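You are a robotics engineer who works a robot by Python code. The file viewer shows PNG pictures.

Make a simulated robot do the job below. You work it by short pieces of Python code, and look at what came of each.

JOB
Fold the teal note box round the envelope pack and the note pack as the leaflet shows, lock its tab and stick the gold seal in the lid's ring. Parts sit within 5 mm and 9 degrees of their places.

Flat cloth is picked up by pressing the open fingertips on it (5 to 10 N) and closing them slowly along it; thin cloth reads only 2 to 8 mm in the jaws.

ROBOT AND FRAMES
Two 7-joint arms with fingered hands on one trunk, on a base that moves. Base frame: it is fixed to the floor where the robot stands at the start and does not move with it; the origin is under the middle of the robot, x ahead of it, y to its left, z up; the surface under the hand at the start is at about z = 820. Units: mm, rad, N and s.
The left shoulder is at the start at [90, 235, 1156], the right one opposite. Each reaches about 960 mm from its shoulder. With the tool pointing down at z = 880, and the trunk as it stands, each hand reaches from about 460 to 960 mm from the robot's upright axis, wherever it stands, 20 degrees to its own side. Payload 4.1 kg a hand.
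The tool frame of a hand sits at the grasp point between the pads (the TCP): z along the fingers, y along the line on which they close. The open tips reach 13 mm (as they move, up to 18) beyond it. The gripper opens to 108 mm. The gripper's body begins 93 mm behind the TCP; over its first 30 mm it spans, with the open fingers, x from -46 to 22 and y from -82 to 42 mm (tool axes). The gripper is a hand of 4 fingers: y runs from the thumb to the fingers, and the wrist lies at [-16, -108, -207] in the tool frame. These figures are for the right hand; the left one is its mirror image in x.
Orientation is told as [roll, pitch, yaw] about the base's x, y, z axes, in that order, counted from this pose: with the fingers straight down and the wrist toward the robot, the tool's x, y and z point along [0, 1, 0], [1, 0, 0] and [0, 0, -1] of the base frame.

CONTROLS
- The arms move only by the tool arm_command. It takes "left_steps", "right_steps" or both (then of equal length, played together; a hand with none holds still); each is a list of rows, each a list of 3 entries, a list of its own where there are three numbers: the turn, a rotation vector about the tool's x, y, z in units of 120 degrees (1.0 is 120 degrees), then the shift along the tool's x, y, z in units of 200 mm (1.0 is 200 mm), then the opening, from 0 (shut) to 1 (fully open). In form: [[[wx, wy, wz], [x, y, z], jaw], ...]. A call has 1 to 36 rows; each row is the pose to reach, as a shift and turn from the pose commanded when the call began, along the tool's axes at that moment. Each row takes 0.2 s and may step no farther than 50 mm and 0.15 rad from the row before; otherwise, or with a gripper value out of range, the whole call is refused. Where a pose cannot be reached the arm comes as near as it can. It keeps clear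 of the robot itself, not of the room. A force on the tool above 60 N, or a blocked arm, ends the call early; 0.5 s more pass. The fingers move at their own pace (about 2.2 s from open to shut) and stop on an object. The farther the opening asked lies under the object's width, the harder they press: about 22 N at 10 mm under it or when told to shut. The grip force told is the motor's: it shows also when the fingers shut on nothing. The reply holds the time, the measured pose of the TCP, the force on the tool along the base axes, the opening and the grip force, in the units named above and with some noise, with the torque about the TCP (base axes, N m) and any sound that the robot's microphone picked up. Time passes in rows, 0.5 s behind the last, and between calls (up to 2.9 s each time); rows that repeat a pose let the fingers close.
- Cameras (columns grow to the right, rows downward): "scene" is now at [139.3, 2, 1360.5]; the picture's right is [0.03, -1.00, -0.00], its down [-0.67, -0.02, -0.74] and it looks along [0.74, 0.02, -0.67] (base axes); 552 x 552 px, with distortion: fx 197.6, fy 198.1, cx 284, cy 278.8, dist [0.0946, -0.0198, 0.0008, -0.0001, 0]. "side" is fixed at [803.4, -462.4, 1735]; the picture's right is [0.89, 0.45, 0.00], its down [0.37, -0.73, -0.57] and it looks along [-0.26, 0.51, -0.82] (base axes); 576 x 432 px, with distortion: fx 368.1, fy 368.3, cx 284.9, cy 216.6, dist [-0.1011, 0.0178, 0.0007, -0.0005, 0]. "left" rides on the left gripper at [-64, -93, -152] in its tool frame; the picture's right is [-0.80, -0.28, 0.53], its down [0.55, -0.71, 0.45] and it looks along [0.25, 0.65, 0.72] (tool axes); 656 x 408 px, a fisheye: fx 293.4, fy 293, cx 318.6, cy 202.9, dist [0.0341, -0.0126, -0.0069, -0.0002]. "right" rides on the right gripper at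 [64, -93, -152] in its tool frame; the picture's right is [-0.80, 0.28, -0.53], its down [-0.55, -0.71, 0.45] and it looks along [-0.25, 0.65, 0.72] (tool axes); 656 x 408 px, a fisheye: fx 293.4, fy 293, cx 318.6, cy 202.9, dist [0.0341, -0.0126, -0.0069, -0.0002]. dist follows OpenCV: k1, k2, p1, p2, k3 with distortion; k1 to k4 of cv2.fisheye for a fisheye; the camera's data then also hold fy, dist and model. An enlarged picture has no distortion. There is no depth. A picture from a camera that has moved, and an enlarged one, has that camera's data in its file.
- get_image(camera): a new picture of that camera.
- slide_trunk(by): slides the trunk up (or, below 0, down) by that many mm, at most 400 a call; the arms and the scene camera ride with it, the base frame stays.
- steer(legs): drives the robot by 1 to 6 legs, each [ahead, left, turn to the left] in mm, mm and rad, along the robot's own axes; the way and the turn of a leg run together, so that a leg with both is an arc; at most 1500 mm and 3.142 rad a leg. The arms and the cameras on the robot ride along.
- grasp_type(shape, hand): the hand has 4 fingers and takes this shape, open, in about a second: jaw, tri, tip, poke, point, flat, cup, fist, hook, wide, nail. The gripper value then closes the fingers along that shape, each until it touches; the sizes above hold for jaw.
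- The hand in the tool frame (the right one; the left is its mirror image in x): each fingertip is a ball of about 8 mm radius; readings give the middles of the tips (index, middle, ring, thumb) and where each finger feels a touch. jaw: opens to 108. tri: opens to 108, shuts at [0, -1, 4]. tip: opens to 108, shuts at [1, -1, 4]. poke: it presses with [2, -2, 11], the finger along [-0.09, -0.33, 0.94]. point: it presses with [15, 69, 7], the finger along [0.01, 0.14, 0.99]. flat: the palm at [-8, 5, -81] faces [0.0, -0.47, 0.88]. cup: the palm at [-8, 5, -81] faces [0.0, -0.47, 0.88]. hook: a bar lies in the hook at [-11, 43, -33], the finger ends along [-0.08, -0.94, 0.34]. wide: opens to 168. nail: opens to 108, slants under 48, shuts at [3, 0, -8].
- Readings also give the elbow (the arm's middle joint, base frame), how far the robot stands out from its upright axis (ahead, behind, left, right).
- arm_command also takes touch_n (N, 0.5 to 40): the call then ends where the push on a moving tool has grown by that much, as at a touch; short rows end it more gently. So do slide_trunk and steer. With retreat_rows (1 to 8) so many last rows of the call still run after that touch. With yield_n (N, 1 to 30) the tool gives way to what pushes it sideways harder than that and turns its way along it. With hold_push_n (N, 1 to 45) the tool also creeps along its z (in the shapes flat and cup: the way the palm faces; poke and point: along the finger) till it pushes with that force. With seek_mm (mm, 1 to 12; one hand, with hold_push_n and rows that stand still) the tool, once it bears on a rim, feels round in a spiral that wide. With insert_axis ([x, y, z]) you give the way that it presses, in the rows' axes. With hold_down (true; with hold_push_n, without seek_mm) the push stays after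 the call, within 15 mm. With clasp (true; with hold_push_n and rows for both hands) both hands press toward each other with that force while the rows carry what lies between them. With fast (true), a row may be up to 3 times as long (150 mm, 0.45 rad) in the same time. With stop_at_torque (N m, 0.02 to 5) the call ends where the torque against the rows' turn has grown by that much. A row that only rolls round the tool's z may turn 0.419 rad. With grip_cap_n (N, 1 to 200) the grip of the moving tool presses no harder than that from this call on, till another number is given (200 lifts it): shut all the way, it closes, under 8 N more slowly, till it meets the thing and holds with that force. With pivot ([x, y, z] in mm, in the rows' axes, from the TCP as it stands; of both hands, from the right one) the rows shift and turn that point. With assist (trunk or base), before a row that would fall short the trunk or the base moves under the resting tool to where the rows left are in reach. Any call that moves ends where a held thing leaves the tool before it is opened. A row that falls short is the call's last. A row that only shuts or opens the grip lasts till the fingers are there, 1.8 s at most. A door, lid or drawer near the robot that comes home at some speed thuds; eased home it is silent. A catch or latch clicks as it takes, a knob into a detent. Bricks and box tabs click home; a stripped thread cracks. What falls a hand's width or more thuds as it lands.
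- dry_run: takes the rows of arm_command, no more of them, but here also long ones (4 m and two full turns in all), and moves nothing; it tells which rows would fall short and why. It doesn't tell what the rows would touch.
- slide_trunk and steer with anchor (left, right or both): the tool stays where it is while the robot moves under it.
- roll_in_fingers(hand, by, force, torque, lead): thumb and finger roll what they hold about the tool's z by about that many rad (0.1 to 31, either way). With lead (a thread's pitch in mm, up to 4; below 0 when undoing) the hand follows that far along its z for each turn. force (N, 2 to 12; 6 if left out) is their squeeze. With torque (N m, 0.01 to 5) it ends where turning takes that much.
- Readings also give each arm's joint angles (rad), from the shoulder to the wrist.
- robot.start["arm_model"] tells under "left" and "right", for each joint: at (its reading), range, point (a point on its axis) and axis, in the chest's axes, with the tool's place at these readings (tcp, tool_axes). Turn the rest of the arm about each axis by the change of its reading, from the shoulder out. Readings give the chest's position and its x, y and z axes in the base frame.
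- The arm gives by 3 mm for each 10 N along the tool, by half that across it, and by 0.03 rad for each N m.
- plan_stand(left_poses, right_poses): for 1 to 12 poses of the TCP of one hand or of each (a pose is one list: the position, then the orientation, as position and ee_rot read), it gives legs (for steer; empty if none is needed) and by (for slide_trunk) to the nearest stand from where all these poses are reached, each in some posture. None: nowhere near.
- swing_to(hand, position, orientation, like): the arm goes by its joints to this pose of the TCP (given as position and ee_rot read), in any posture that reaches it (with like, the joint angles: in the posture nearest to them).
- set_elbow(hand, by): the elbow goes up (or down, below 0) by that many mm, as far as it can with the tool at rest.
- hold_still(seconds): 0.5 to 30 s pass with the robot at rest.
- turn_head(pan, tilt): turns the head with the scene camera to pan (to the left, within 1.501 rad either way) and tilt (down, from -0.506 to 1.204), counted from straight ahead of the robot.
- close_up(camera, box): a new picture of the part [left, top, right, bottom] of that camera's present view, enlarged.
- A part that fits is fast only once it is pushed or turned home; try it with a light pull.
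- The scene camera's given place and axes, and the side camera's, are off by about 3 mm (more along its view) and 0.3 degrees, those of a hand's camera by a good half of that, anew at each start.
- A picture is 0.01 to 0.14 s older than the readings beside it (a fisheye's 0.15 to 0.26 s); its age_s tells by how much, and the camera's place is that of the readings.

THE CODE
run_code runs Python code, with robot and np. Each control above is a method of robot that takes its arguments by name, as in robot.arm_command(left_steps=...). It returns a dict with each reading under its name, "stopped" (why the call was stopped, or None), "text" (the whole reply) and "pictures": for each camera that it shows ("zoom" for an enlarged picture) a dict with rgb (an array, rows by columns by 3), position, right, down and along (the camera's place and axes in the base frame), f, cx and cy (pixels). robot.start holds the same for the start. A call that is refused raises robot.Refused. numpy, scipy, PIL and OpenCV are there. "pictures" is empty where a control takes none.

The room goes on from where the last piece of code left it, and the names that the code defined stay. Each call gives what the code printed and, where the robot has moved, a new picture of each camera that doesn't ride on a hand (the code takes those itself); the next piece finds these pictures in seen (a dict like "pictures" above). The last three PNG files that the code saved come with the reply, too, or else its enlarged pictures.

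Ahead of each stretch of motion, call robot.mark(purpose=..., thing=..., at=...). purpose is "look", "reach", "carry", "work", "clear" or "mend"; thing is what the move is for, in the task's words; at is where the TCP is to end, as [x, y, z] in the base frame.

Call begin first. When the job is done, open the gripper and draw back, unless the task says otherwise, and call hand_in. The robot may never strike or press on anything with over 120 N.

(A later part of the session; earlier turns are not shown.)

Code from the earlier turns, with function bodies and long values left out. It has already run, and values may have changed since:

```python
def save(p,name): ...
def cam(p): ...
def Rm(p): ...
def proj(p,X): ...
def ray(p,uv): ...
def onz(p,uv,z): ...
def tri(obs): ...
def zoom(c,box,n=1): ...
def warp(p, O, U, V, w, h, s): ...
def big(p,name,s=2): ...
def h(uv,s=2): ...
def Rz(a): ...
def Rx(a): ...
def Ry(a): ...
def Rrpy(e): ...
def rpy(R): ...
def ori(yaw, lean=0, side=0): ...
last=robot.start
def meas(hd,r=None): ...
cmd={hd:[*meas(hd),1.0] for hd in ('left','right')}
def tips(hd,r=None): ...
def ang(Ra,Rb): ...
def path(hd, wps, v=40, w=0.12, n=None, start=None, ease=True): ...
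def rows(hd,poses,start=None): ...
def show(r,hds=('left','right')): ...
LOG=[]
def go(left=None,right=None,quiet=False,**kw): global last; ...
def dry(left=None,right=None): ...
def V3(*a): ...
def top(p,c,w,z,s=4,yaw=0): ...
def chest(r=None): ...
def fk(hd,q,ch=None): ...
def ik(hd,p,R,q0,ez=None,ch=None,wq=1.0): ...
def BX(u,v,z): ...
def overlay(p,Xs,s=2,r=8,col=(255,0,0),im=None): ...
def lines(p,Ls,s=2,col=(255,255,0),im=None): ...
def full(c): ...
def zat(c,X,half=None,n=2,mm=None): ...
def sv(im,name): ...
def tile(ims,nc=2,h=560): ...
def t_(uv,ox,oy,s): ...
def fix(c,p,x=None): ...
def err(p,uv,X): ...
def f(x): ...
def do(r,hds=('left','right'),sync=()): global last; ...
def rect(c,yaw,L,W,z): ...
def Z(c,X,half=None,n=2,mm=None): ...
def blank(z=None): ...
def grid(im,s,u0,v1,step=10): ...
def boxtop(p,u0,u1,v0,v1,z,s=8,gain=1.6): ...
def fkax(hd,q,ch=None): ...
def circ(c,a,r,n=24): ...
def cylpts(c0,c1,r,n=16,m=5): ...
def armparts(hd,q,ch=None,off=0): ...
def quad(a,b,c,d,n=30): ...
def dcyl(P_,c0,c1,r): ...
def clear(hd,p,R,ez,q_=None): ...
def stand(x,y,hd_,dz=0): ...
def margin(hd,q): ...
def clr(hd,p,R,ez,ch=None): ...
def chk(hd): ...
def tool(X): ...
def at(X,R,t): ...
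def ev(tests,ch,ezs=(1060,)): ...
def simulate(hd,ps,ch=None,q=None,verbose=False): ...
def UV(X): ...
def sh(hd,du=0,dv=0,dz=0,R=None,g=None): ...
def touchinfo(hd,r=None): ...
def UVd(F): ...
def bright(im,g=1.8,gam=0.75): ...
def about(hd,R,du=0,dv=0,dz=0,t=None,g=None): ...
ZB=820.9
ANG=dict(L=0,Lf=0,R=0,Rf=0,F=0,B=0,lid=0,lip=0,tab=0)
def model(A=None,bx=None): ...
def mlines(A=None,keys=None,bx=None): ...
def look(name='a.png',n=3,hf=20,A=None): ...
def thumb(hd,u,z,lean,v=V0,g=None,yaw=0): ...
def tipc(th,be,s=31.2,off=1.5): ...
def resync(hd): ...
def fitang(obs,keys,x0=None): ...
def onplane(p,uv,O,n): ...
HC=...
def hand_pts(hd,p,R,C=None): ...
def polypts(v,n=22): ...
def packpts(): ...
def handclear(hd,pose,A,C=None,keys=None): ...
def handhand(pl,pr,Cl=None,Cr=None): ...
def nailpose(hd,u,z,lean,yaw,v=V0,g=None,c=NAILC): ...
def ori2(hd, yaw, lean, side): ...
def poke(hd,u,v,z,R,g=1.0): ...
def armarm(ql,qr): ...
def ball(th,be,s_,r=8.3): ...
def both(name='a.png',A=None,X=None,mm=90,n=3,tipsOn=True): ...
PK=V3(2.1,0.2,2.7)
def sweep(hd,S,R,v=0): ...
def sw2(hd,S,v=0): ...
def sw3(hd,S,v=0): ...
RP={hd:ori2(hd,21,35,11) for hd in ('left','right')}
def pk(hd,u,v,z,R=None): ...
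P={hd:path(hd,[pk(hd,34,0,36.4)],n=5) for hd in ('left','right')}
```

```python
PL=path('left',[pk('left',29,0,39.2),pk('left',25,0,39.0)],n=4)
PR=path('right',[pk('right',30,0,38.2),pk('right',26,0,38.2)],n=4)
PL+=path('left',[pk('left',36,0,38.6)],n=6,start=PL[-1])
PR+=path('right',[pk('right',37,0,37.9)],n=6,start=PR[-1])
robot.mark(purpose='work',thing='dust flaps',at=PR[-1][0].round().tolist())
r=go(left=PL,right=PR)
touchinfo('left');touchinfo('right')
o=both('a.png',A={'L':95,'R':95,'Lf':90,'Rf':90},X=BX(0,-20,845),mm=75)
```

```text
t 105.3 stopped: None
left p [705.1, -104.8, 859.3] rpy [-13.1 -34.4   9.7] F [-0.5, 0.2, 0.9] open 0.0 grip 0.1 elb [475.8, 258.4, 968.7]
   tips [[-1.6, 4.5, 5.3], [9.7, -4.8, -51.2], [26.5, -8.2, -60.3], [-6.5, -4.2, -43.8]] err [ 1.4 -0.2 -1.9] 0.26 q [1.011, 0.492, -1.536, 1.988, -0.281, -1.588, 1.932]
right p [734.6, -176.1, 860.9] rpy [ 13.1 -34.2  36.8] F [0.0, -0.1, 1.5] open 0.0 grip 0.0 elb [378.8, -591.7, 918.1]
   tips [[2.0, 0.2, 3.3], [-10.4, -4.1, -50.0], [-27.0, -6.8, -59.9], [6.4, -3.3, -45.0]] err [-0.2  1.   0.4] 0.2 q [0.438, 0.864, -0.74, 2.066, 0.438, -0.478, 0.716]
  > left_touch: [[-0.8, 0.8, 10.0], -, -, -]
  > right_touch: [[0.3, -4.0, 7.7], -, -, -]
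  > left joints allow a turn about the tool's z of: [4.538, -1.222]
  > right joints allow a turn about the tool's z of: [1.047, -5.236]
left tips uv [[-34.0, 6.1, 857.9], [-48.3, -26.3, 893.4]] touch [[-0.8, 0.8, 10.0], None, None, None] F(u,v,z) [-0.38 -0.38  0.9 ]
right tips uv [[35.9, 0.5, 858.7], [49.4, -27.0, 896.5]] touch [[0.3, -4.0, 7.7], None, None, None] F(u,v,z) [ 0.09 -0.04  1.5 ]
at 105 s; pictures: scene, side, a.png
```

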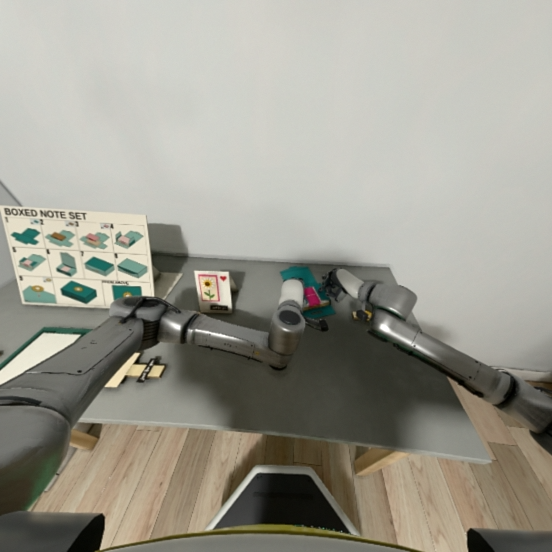

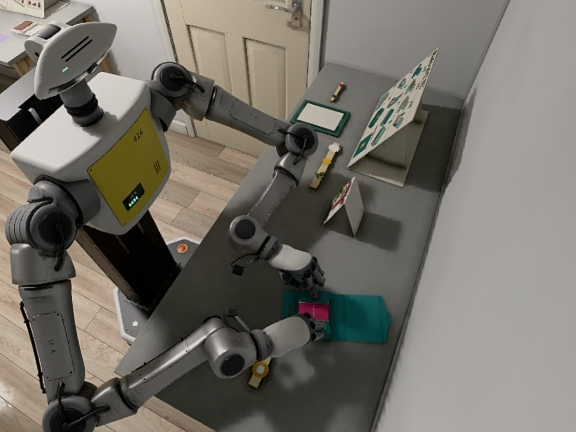

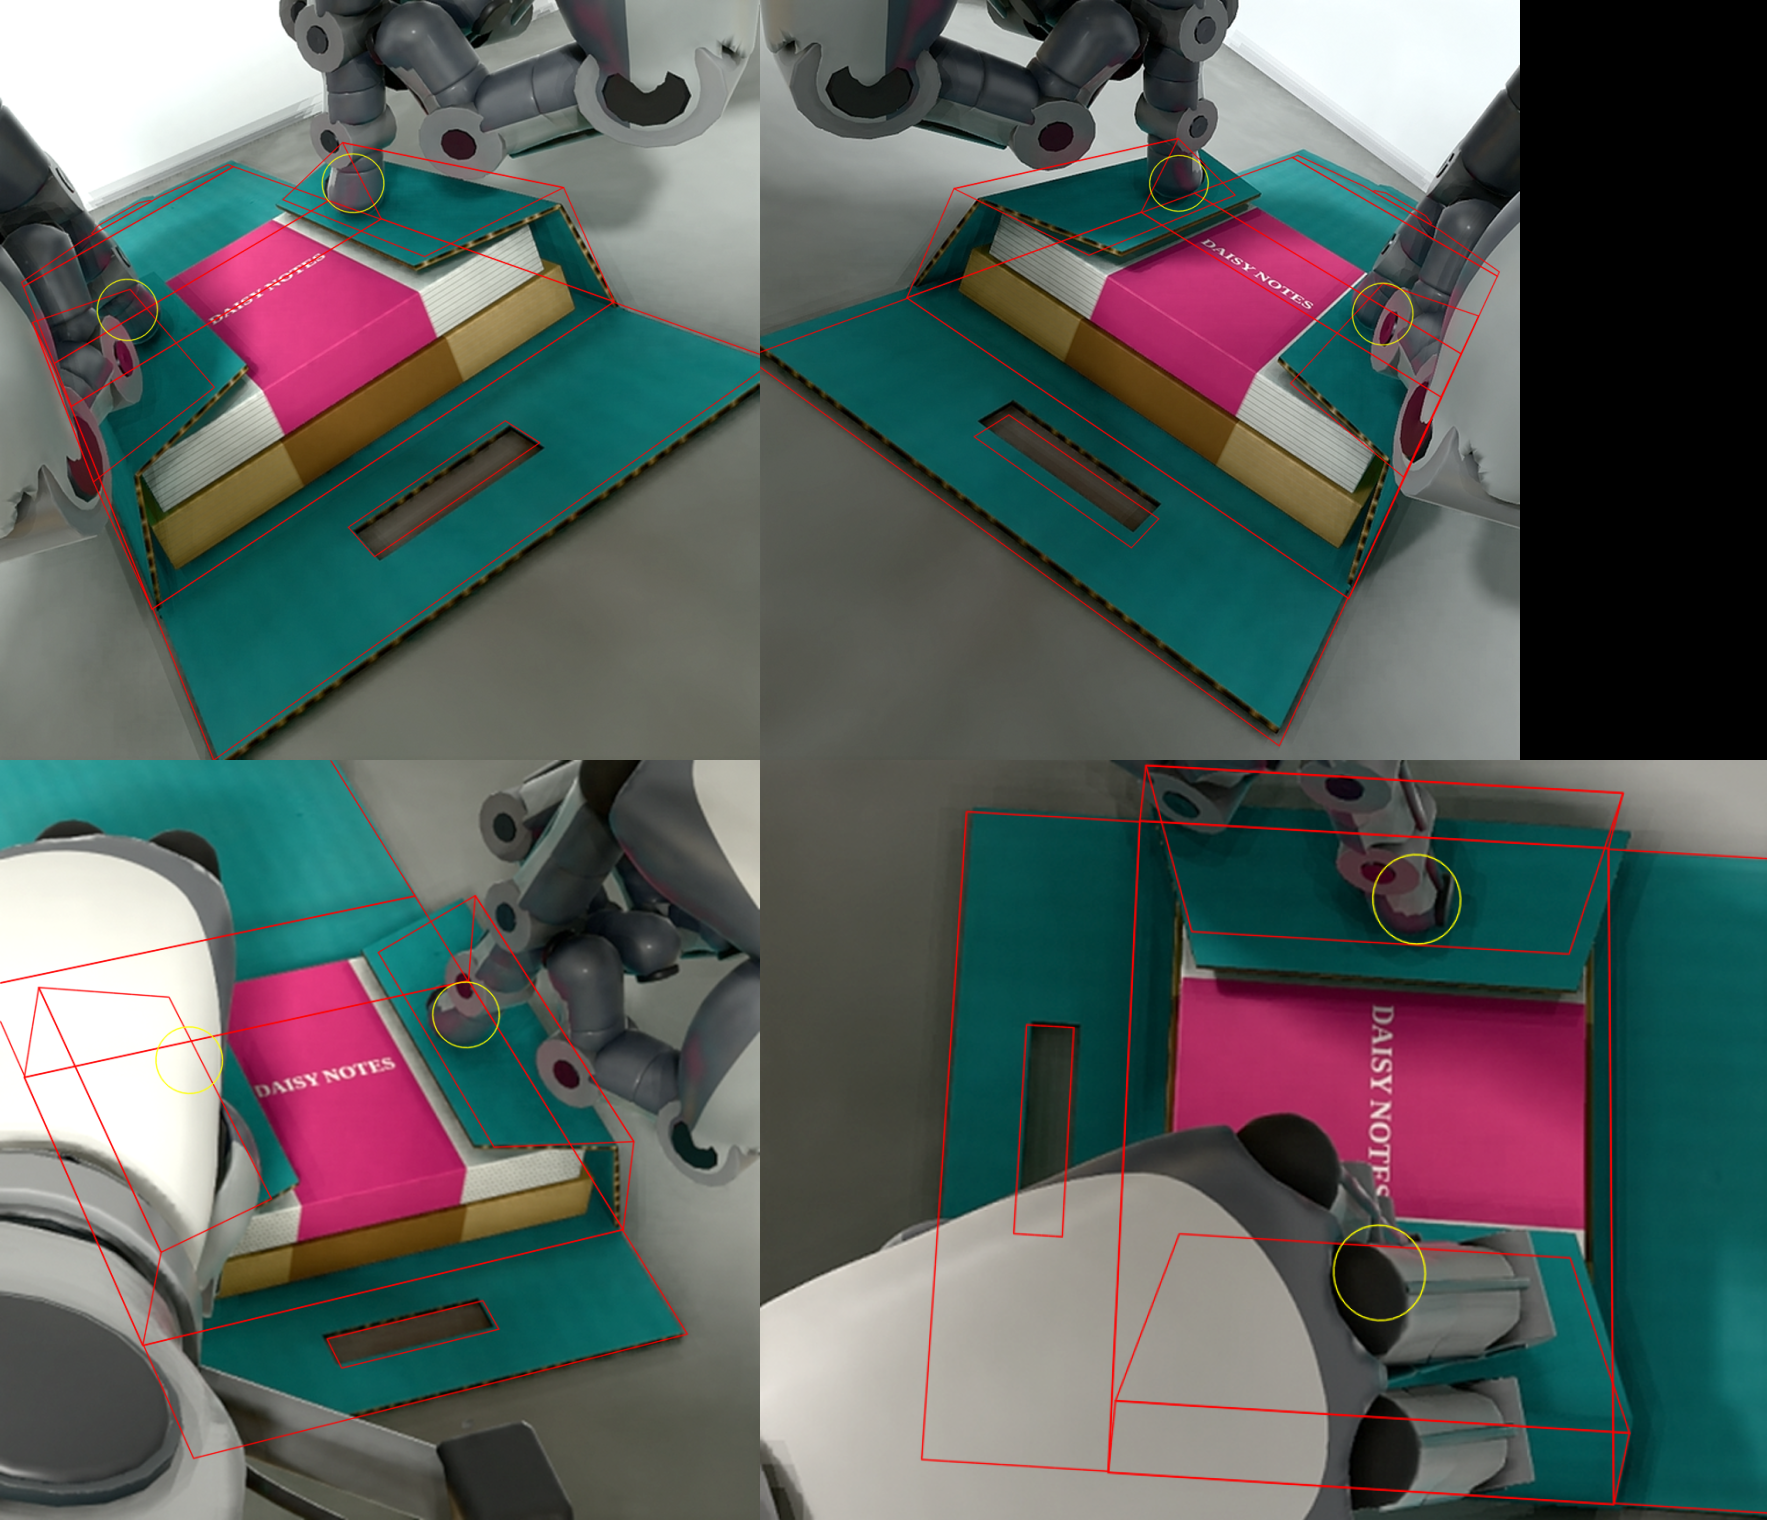

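```python
P={hd:[pk(hd,37.5,0,37.0),pk(hd,46,0,37.0),pk(hd,54,0,37.3)] for hd in ('left','right')}
robot.mark(purpose='work',thing='dust flaps',at=P['right'][-1][0].round().tolist())
r=go(left=P['left'],right=P['right'])
touchinfo('left');touchinfo('right')
o=both('a.png',A={'L':81,'R':81,'Lf':109,'Rf':109},X=BX(0,-20,845),mm=75)
```

```text
t 106.5 stopped: None
left p [695.7, -87.6, 859.3] rpy [-13.1 -34.4   9.7] F [0.5, -0.1, 2.1] open 0.0 grip 0.0 elb [468.2, 274.6, 967.7]
   tips [[-1.7, -0.1, 2.7], [9.7, -4.8, -51.2], [26.5, -8.2, -60.3], [-6.5, -4.2, -43.8]] err [-0.9  0.5 -0.6] 0.26 q [1.0, 0.538, -1.548, 2.03, -0.295, -1.587, 1.943]
right p [741.4, -192.1, 859.7] rpy [ 13.1 -34.3  36.8] F [0.4, 1.0, 1.6] open 0.0 grip 0.1 elb [373.3, -600.8, 927.8]
   tips [[1.7, 3.4, 2.9], [-10.4, -4.1, -50.0], [-27.0, -6.8, -59.9], [6.4, -3.3, -45.0]] err [-0.1  0.6 -0.2] 0.2 q [0.443, 0.906, -0.742, 2.046, 0.48, -0.431, 0.703]
  > left_touch: [[-0.6, -3.3, 8.7], -, -, -]
  > right_touch: [[1.3, -0.6, 8.9], -, -, -]
  > left joints allow a turn about the tool's z of: [4.538, -1.222]
  > right joints allow a turn about the tool's z of: [1.92, -5.236]
left tips uv [[-55.3, -0.7, 857.4], [-67.9, -28.1, 893.4]] touch [[-0.6, -3.3, 8.7], None, None, None] F(u,v,z) [0.29 0.42 2.1 ]
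right tips uv [[53.1, 2.9, 859.6], [66.8, -27.1, 895.2]] touch [[1.3, -0.6, 8.9], None, None, None] F(u,v,z) [-0.76  0.76  1.6 ]
at 107 s; pictures: scene, side, a.png
```

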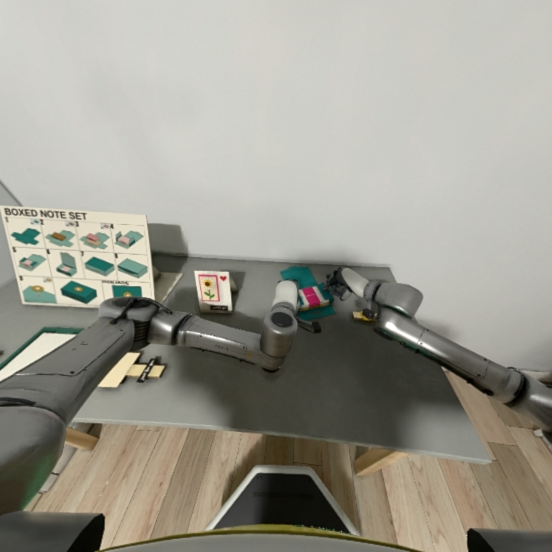

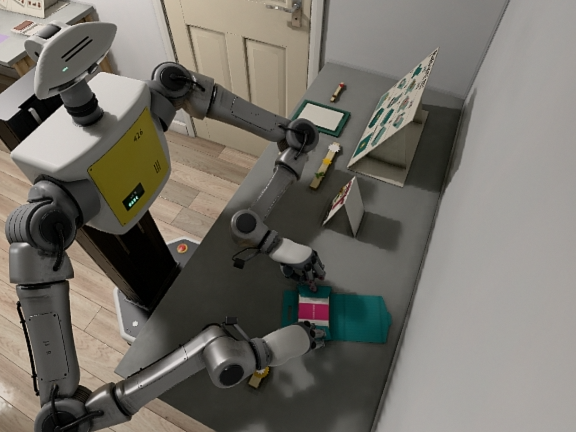

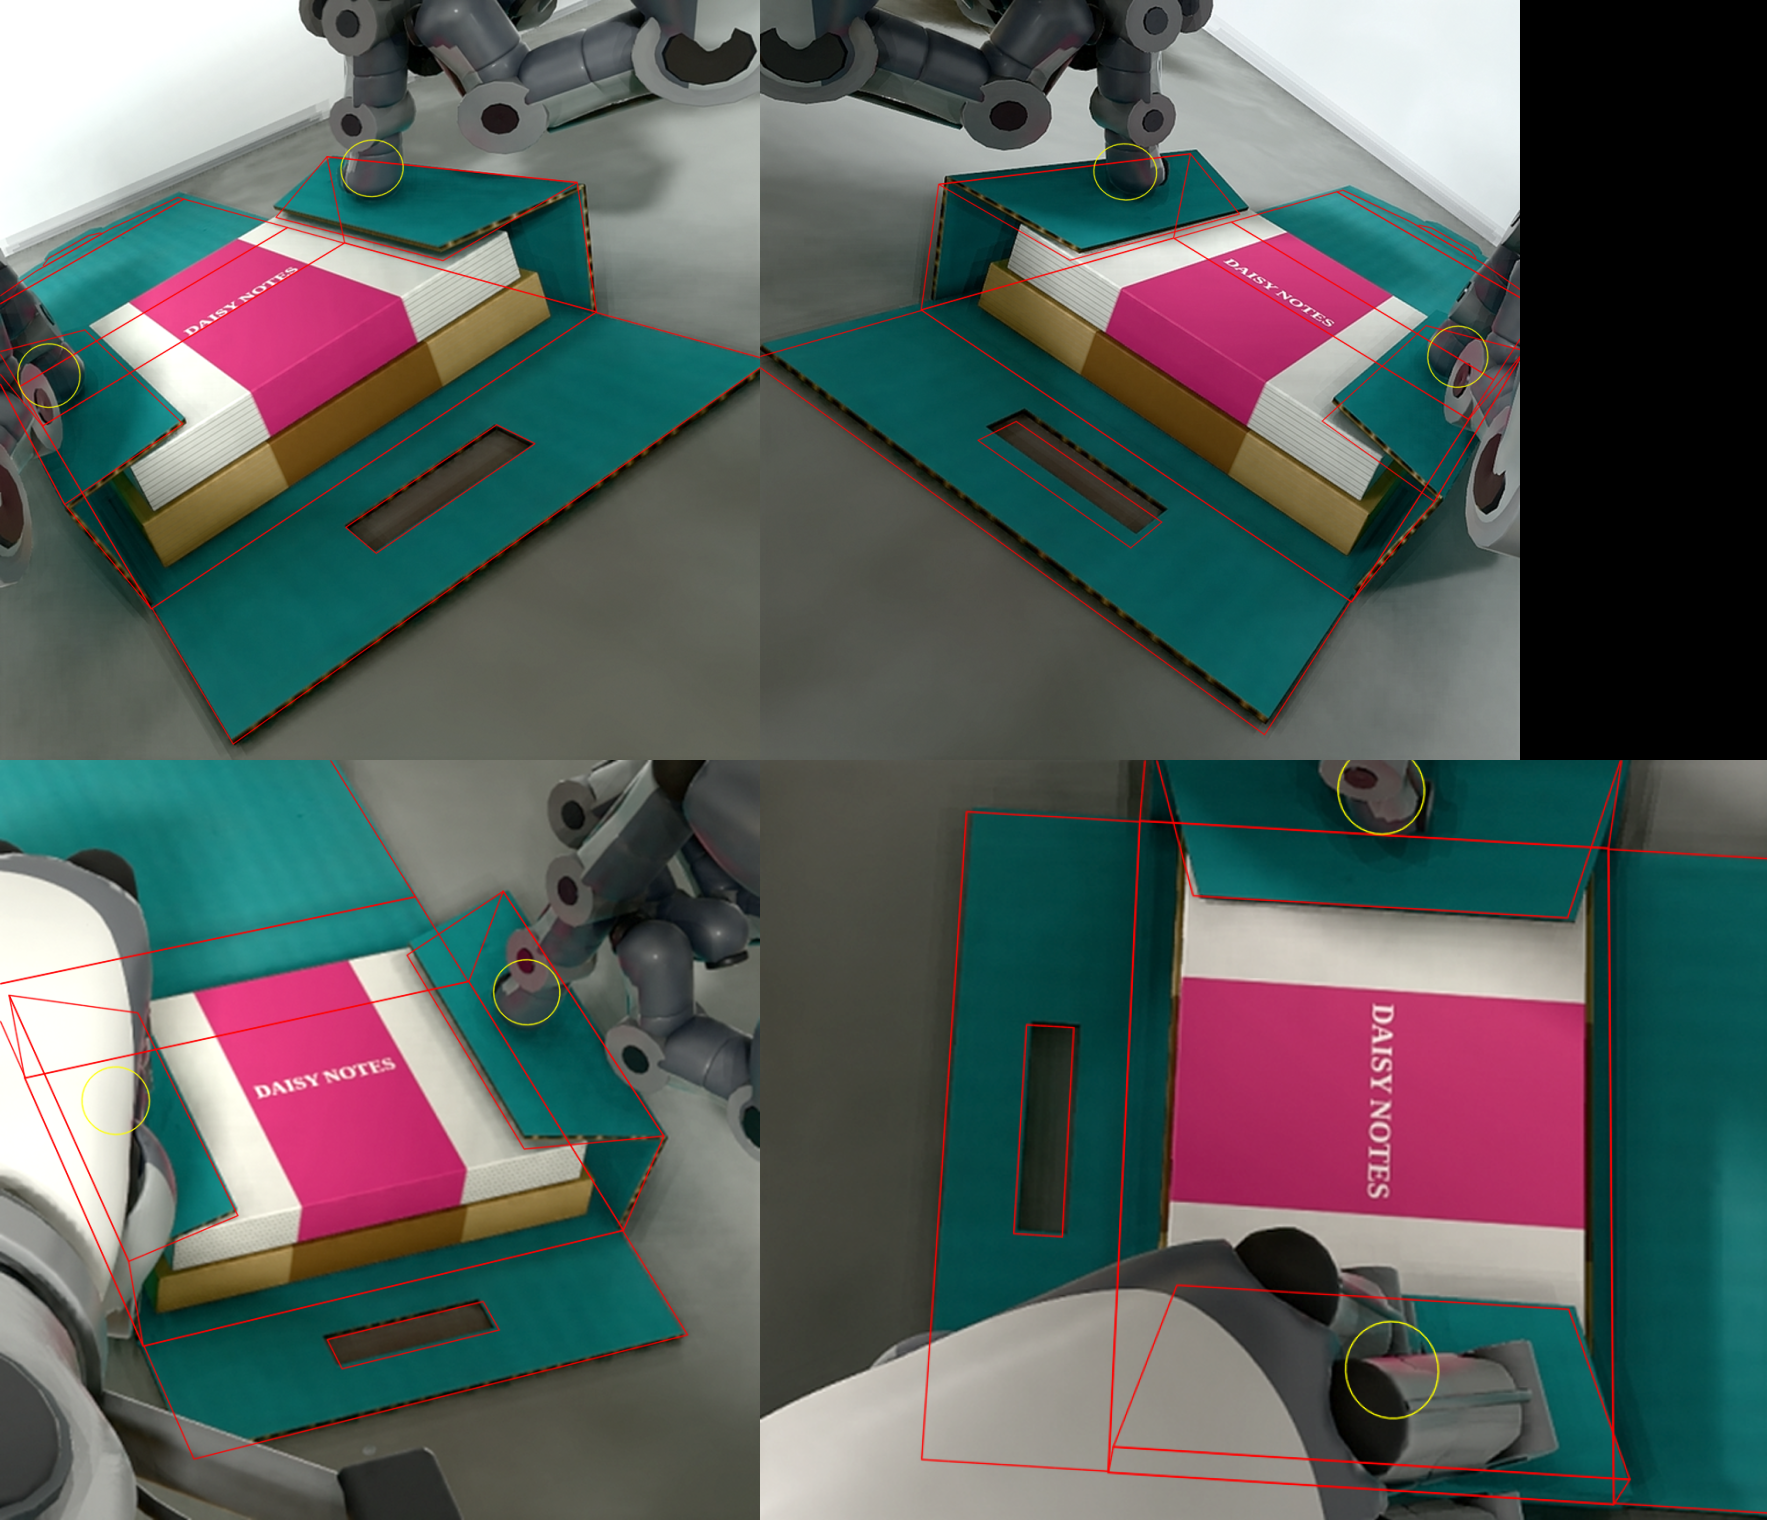

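```python
def px(c,x,y):
    off={'left':(0,0),'right':(760,0),'scene':(0,760),'side':(760,760)}[c]; s=760/o[c]['rgb'].shape[0]
    return (o[c],[(x-off[0]+.5)/s-.5,(y-off[1]+.5)/s-.5])
p,R=cmd['right'][:2]
for n,a,b in (('iDIP',(351,124),(524,960)),('iPIP',(343,20),(568,888)),('tIP',(499,118),(635,1056)),('ball',(371,166),(523,993))):
    X,res=tri([px('left',*a),px('scene',*b)]); print(n,((X-p)@R).round(1),res,UV(X)-[0,0,ZB])
ims=[]
for c in ('left','right'):
    z=Z(c,BX(-45 if c=='right' else 45,120,840),half=85,n=3); z['rgb']=bright(z['rgb'],1.3,0.85); ims.append(lines(z,mlines({'L':81,'R':81,'Lf':109,'Rf':109}),2,(255,0,0)))
for c in ('scene','side'):
    z=Z(c,BX(0,165,821),mm=85,n=3); z['rgb']=bright(z['rgb'],1.3,0.85); ims.append(lines(z,mlines({'L':81,'R':81,'Lf':109,'Rf':109}),2,(255,0,0)))
sv(tile(ims,2,760),'a.png')
z=Z('scene',V3(667,-320,832),mm=50,n=3); sv(z['rgb'],'b.png')
```

```text
iDIP [ 11.1  10.  -10.2] [0.4 0.4] [[48.4 -1.5 54.9]]
iPIP [ 14.4  20.2 -36.4] [0.3 0.3] [[52.6 -7.  82.4]]
tIP [  9.5 -21.6 -27.2] [0.3 0.3] [[ 61.9 -34.5  50.5]]
ball [4.2 3.3 1.9] [0.4 0.4] [[51.7  1.3 40. ]]
at 107 s; pictures: a.png, b.png
```

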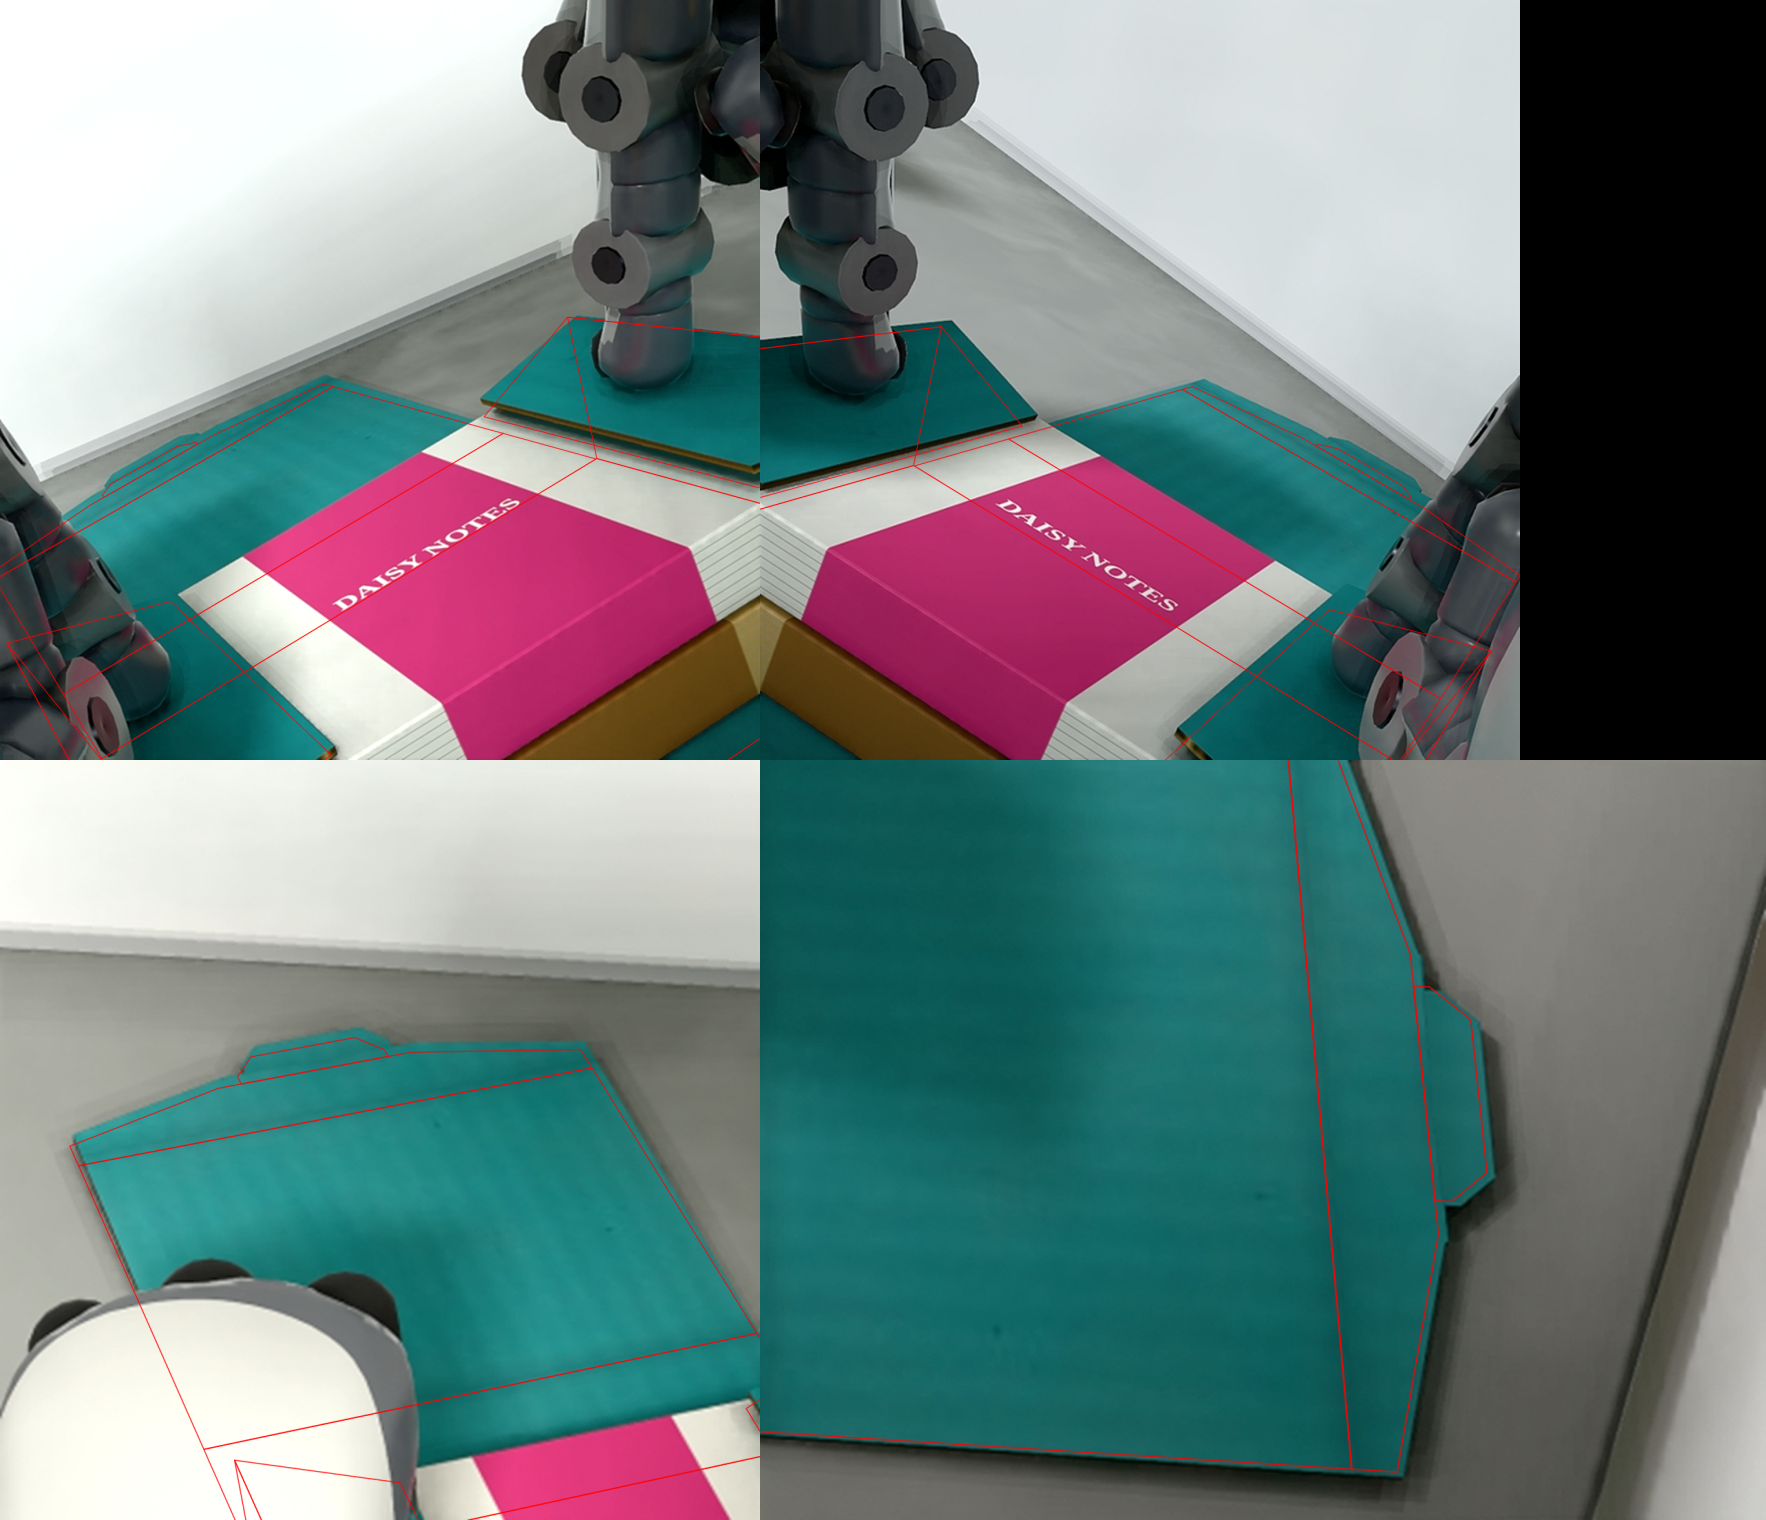

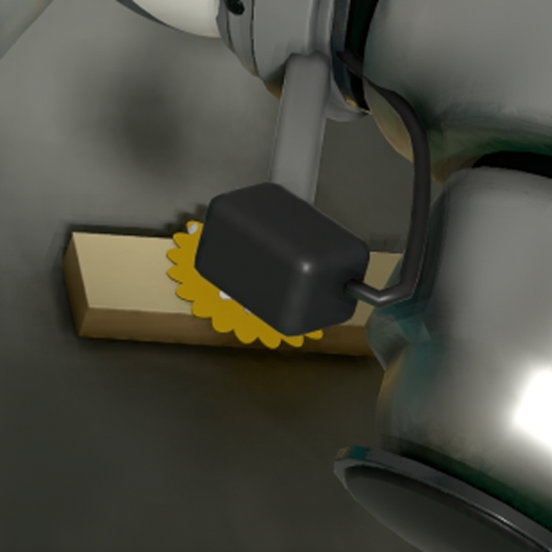

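```python
HP={'idx':((2.1,0.2,2.7),7.3),'i1':((3,4,-5),7),'iDIP':((3.6,8,-11),8.5),'i2':((5,14,-24),7.5),'iPIP':((6.5,19,-37),10),'i3':((8,25,-60),10),'iMCP':((9,30,-86),12),
    'mDIP':((-10,8,-33),9),'mPIP':((-12,34,-36),10),'mtip':((-10,-4.5,-50),8.3),'rPIP':((-32,28,-44),10),'rDIP':((-29,3,-42),9),'rMCP':((-36,28,-88),13),
    'tIP':((2,-23,-28),10),'t2':((-1,-38,-42),9),'tMCP':((-4,-54,-55),15),'t3':((-6,-60,-80),20),'palm':((-14,-20,-105),38),'cam':((64,-93,-152),24)}
ANG.update(L=60,R=60,Lf=57,Rf=57)
RH=ori2('left',55,14,0); RF=ori2('right',29,23,0)
holdL=poke('left',-12,14,31.3,RH)
print('holder',handclear('left',holdL,{},HP))
UF=12
def fw(v,z,R=RF): return poke('right',UF,v,z,R)
for th,v,z in ((0,-89,4.5),(60,-70.4,20),(102,-49.2,29)):
    print(th,handclear('right',fw(v,z),{'F':th},{k:x for k,x in HP.items() if k not in('idx','i1')}),'hh',round(handhand(holdL,fw(v,z),HP,HP),1))
PL=path('left',[pk('left',60,1,56,ori2('left',25,31,9)),pk('left',50,5,70,ori2('left',35,24,5)),pk('left',24,12,62,ori2('left',50,16,1)),poke('left',-12,14,40,RH),holdL],v=22,w=0.09,n=17)
PR=path('right',[pk('right',61,0,56,ori2('right',22,32,9)),pk('right',62,-22,72,ori2('right',24,28,6)),poke('right',36,-74,52,ori2('right',27,24,2)),fw(-90,14),fw(-89.5,4.5)],v=22,w=0.09,n=17)
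for i in range(0,17,2): print(i,handclear('left',PL[i],{},HP),'||',handclear('right',PR[i],{},HP),round(handhand(PL[i],PR[i],HP,HP)))
ql=simulate('left',PL); qr=simulate('right',PR); print(armarm(ql,qr))
qr2=simulate('right',path('right',[fw(-49.2,29)],start=PR[-1]),q=qr); print(armarm(ql,qr2))
dry(PL,PR)
```

```text
holder tMCP 4.3 | pack idx -2.4 | low 25.3
0 iDIP 13.9 | pack mPIP 31.2 | low 13.0 hh 64.1
60 iDIP 1.9 | pack iDIP 25.3 | low 28.5 hh 47.9
102 iDIP 7.3 | pack iDIP 13.0 | low 37.5 hh 27.8
0 tIP -6.9 | pack idx 5.5 | low 33.0 || tIP -6.8 | pack idx 5.7 | low 33.2 93
2 idx -1.0 | pack idx 18.8 | low 45.7 || idx -1.9 | pack idx 20.2 | low 46.9 104
4 idx 2.1 | pack idx 29.8 | low 57.1 || idx 7.3 | pack idx 38.0 | low 64.3 107
6 idx 11.0 | pack idx 35.9 | low 63.6 || idx 9.4 | pack idx 36.1 | low 63.7 95
8 idx 16.5 | pack idx 35.7 | low 63.4 || idx 25.1 | pack idx 34.1 | low 55.1 86
10 tIP 23.0 | pack idx 33.1 | low 60.8 || rPIP 40.7 | pack idx 38.6 | low 43.5 78
12 tIP 23.6 | pack idx 28.1 | low 55.8 || idx 25.0 | pack idx 43.1 | low 25.0 73
14 t2 12.3 | pack idx 6.0 | low 33.7 || idx 9.5 | pack mPIP 37.0 | low 5.8 65
16 tMCP 4.3 | pack idx -2.4 | low 25.3 || idx 5.0 | pack mPIP 31.6 | low -1.5 64
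left 17 rows; min card,leaf,low,wall,margin,-err [109.45 168.7   38.39 194.66   0.39  -0.  ] end [109. 184.  97. 195.] [ 1.28  0.66 -1.57  1.92  0.36 -0.88  1.39] [ 504.  294. 1085.]
right 17 rows; min card,leaf,low,wall,margin,-err [328.1  572.12  51.84 181.11   0.21  -0.  ] end [328. 572.  64. 275.] [ 0.45  1.03 -0.91  2.27  0.42 -0.62  0.63] [ 367. -631.  960.]
(92, 'cam', 'palm')
right 2 rows; min card,leaf,low,wall,margin,-err [309.33 555.4   76.2  237.69   0.27  -0.  ] end [309. 555.  88. 238.] [ 0.58  1.   -0.93  2.21  0.52 -0.64  0.62] [ 405. -615.  976.]
(76, 'palm', 'palm')
every row is in reach
left fingertips at the last pose, as now bent (base frame): [[728.0, -123.0, 851.0], [720.0, -104.0, 902.0], [724.0, -87.0, 910.0], [713.0, -119.0, 895.0]]
right fingertips at the last pose, as now bent (base frame): [[643.0, -185.0, 825.0], [637.0, -212.0, 872.0], [646.0, -227.0, 880.0], [626.0, -200.0, 868.0]]
at 107 s; pictures: scene, side
```

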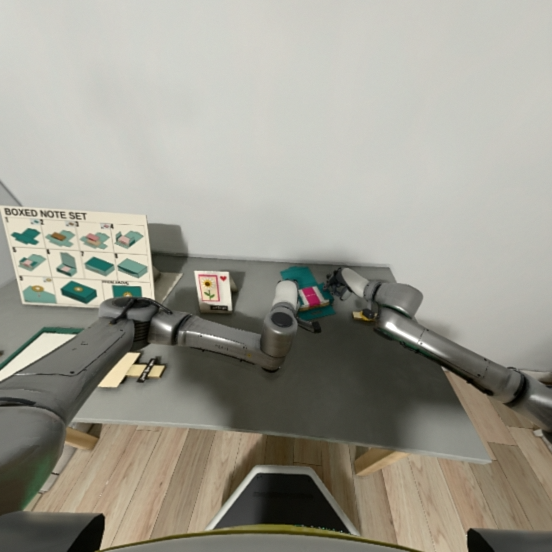

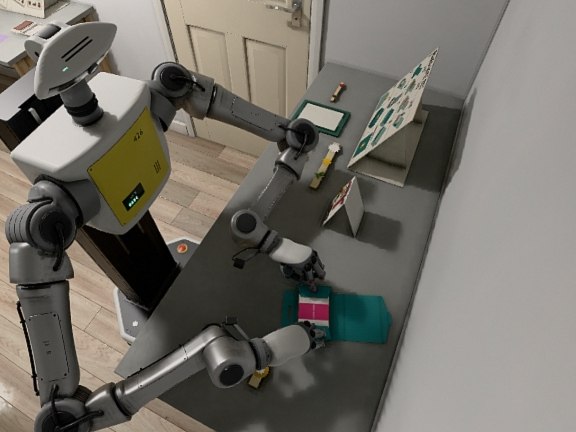

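```python
PL=path('left',[pk('left',60,1,56,ori2('left',25,31,9)),pk('left',50,5,70,ori2('left',35,24,5)),pk('left',24,12,62,ori2('left',50,16,1)),poke('left',-12,14,42,RH),poke('left',-12,14,35,RH)],v=22,w=0.09,n=15)
PR=path('right',[pk('right',61,0,56,ori2('right',22,32,9)),pk('right',62,-22,72,ori2('right',24,28,6)),poke('right',36,-74,52,ori2('right',27,24,2)),fw(-90,16),fw(-89.5,8)],v=22,w=0.09,n=15)
PL+=[poke('left',-12,14,33,RH),poke('left',-12,14,31.6,RH),poke('left',-12,14,31.6,RH),poke('left',-12,14,31.6,RH)]
PR+=[fw(-89.3,6),fw(-89,4.8),fw(-89,4.8),fw(-89,4.8)]
robot.mark(purpose='reach',thing='front wall',at=PR[-1][0].round().tolist())
r=go(left=PL,right=PR)
touchinfo('left');touchinfo('right')
o=both('a.png',X=BX(0,-40,835),mm=80)
```

```text
t 110.7 stopped: None
left p [730.0, -122.0, 857.1] rpy [  0.3 -14.  -32. ] F [-1.0, 0.1, 6.2] open 0.0 grip 0.0 elb [504.9, 297.2, 1088.3]
   tips [[-3.2, 0.0, 3.1], [9.7, -4.8, -51.2], [26.5, -8.2, -60.3], [-6.5, -4.2, -43.8]] err [ 1.7 -0.7  2. ] 0.38 q [1.286, 0.67, -1.564, 1.943, 0.354, -0.895, 1.396]
right p [643.4, -188.7, 829.5] rpy [ -0.2 -22.9  52.1] F [-0.4, -0.8, 2.0] open 0.0 grip 0.1 elb [371.1, -629.4, 960.7]
   tips [[3.6, 0.4, 3.2], [-10.4, -4.1, -50.0], [-27.0, -6.8, -59.9], [6.4, -3.3, -45.0]] err [-0.2 -0.2  1.4] 0.31 q [0.461, 1.035, -0.92, 2.288, 0.405, -0.637, 0.648]
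  > left_mean force: [0.05, 0.77, 6.84]
  > left_touch: [[-7.2, 2.1, 11.9], -, -, -]
  > right_mean force: [-0.01, -0.87, 2.16]
  > right_touch: [[5.5, 1.7, 10.6], -, -, -]
  > left joints allow a turn about the tool's z of: [3.84, -1.92]
  > right joints allow a turn about the tool's z of: [1.745, -0.524]
left tips uv [[-10.2, 14.4, 854.1], [-20.8, 2.6, 898.5]] touch [[-7.2, 2.1, 11.9], None, None, None] F(u,v,z) [-0.69  0.35  6.84]
right tips uv [[10.6, -89.6, 826.7], [18.7, -110.4, 869.7]] touch [[5.5, 1.7, 10.6], None, None, None] F(u,v,z) [ 0.8  -0.35  2.16]
at 111 s; pictures: scene, side, a.png
```

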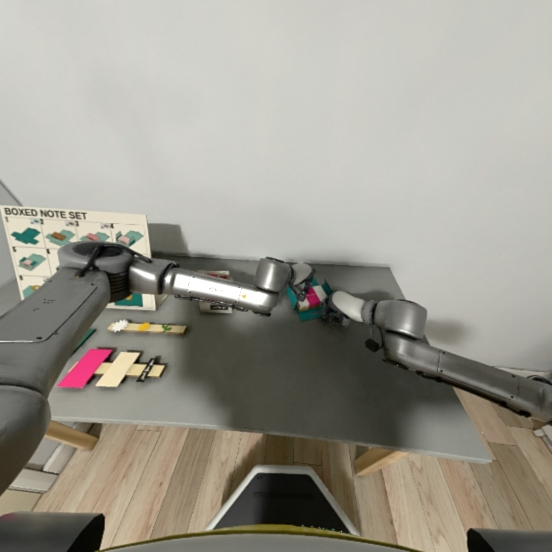

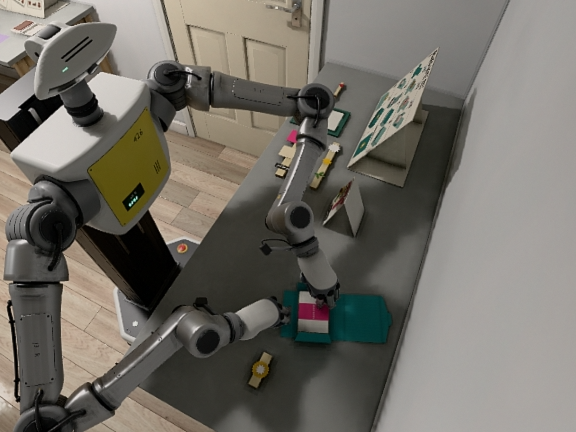

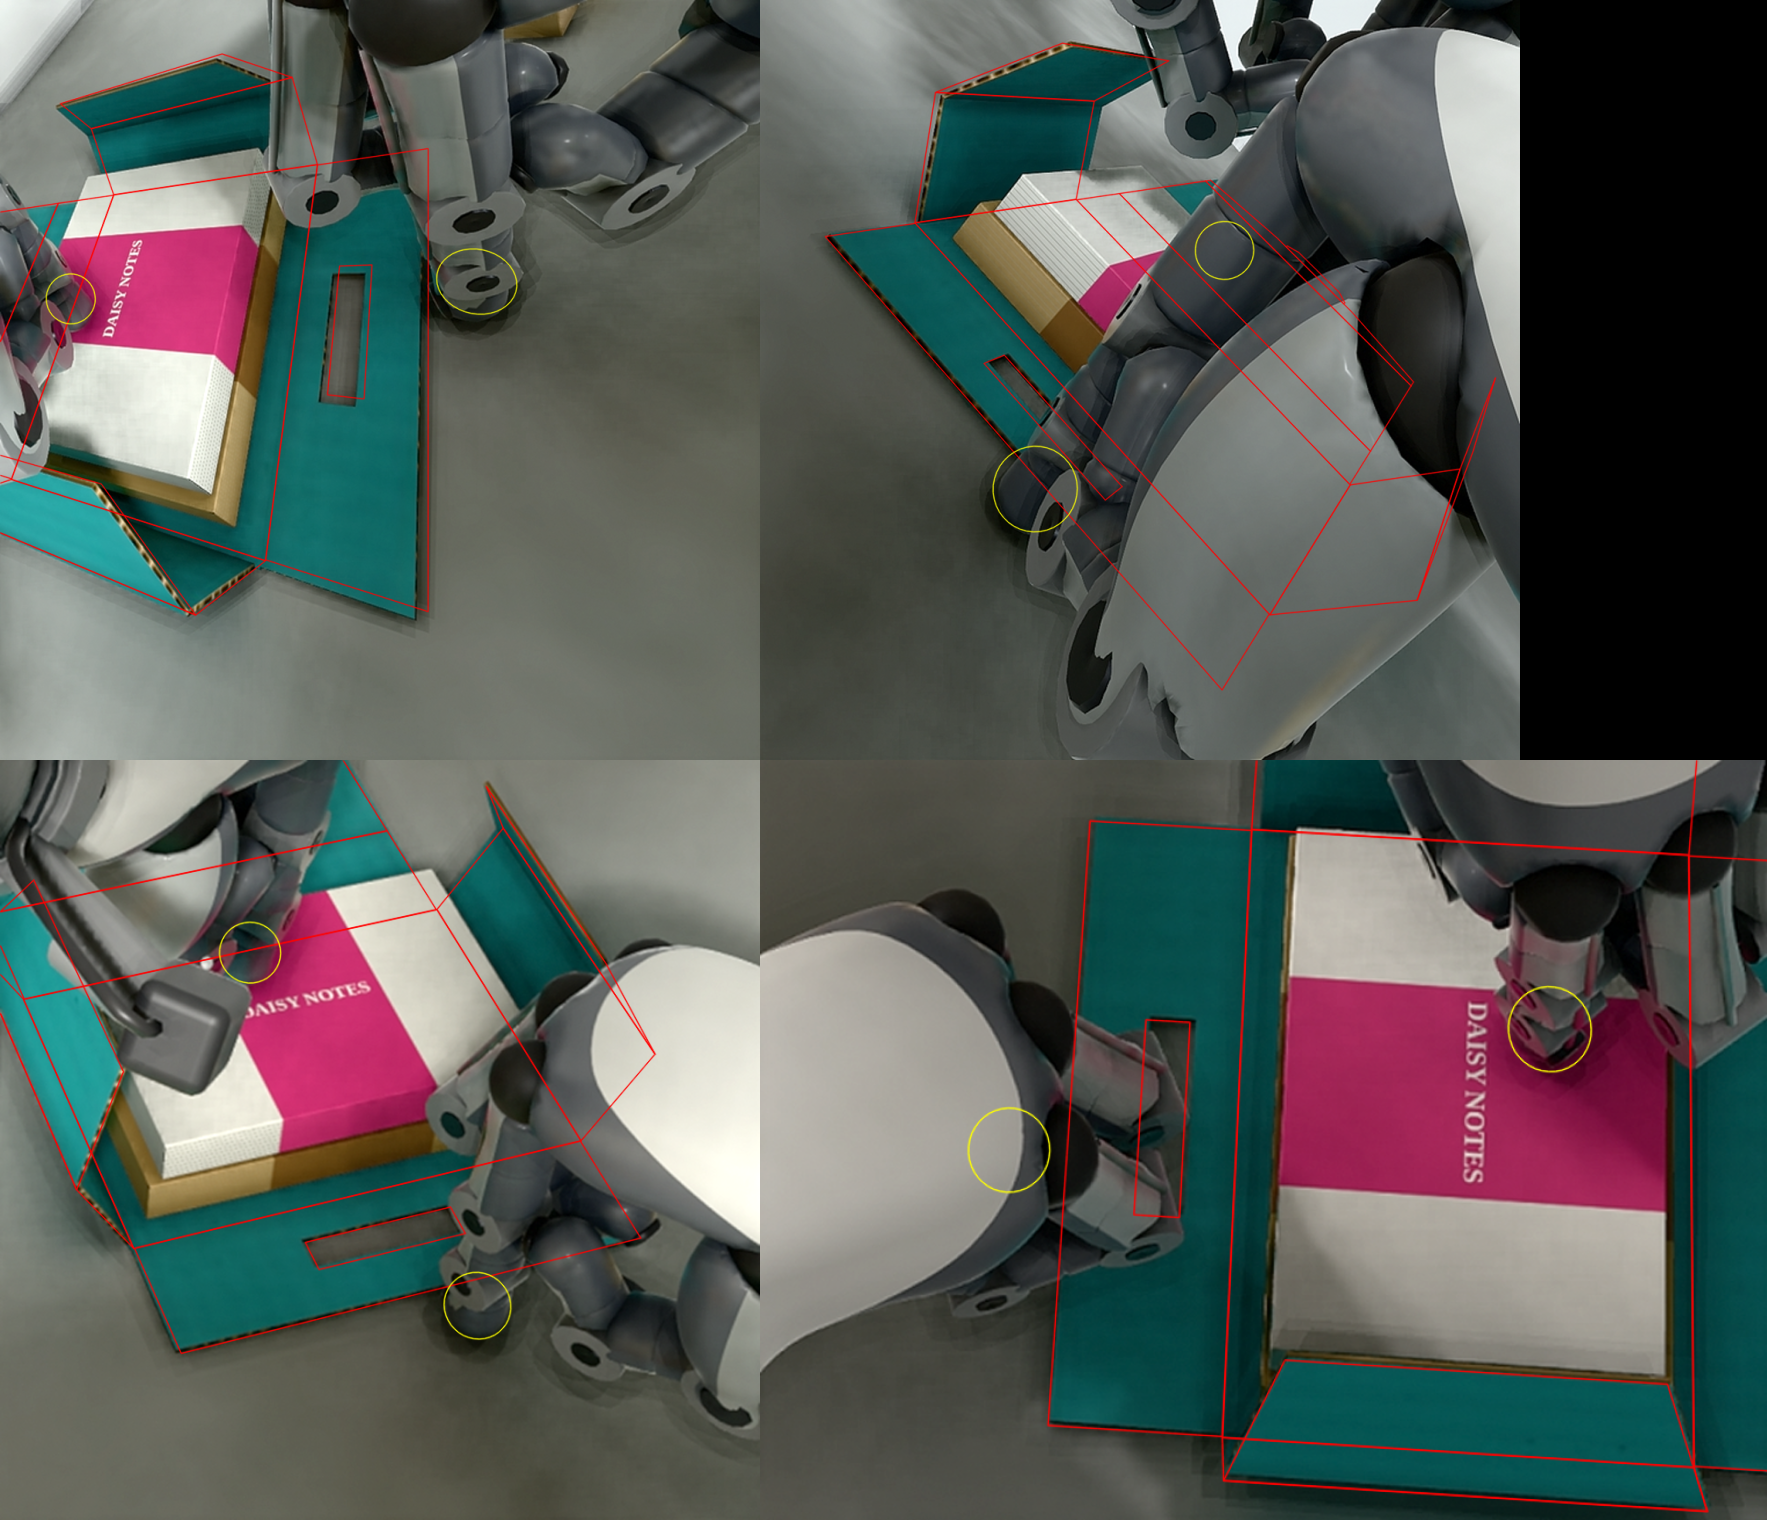

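```python
Rl=lambda l: ori2('right',29,l,0)
PR=[fw(-87.2,5.0),fw(-85.6,5.0),fw(-84.3,5.2),fw(-82.8,10,Rl(24.5)),fw(-80.6,14,Rl(26)),fw(-77,17.5,Rl(27)),fw(-72,21,Rl(27)),fw(-66,24.5,Rl(26)),fw(-60,27,Rl(25)),fw(-55,28.5,Rl(24)),fw(-51.5,29,Rl(23)),fw(-49.6,29,Rl(23))]
robot.mark(purpose='work',thing='front wall',at=PR[-1][0].round().tolist())
r=go(right=PR)
touchinfo('left');touchinfo('right')
o=both('a.png',A={'F':101},X=BX(0,-40,835),mm=80)
```

```text
t 113.4 stopped: None
right p [679.3, -172.1, 852.9] rpy [ -0.5 -22.8  52.4] F [-0.6, 0.6, 0.1] open 0.0 grip 0.0 elb [407.9, -613.4, 975.5]
   tips [[2.0, 1.1, 4.3], [-10.4, -4.1, -50.0], [-27.0, -6.8, -59.9], [6.4, -3.3, -45.0]] err [-0.5  0.9  0.6] 0.47 q [0.588, 1.011, -0.937, 2.232, 0.496, -0.661, 0.641]
  > left_touch: [[-5.4, 4.4, 11.8], -, -, -]
  > right joints allow a turn about the tool's z of: [1.571, -0.524]
left tips uv [[-9.7, 15.7, 853.2], [-20.9, 2.8, 898.3]] touch [[-5.4, 4.4, 11.8], None, None, None] F(u,v,z) [-0.71 -0.13  7.3 ]
right tips uv [[10.4, -48.4, 849.3], [17.5, -70.9, 893.1]] touch None F(u,v,z) [-0.79 -0.31  0.1 ]
at 113 s; pictures: scene, side, a.png
```

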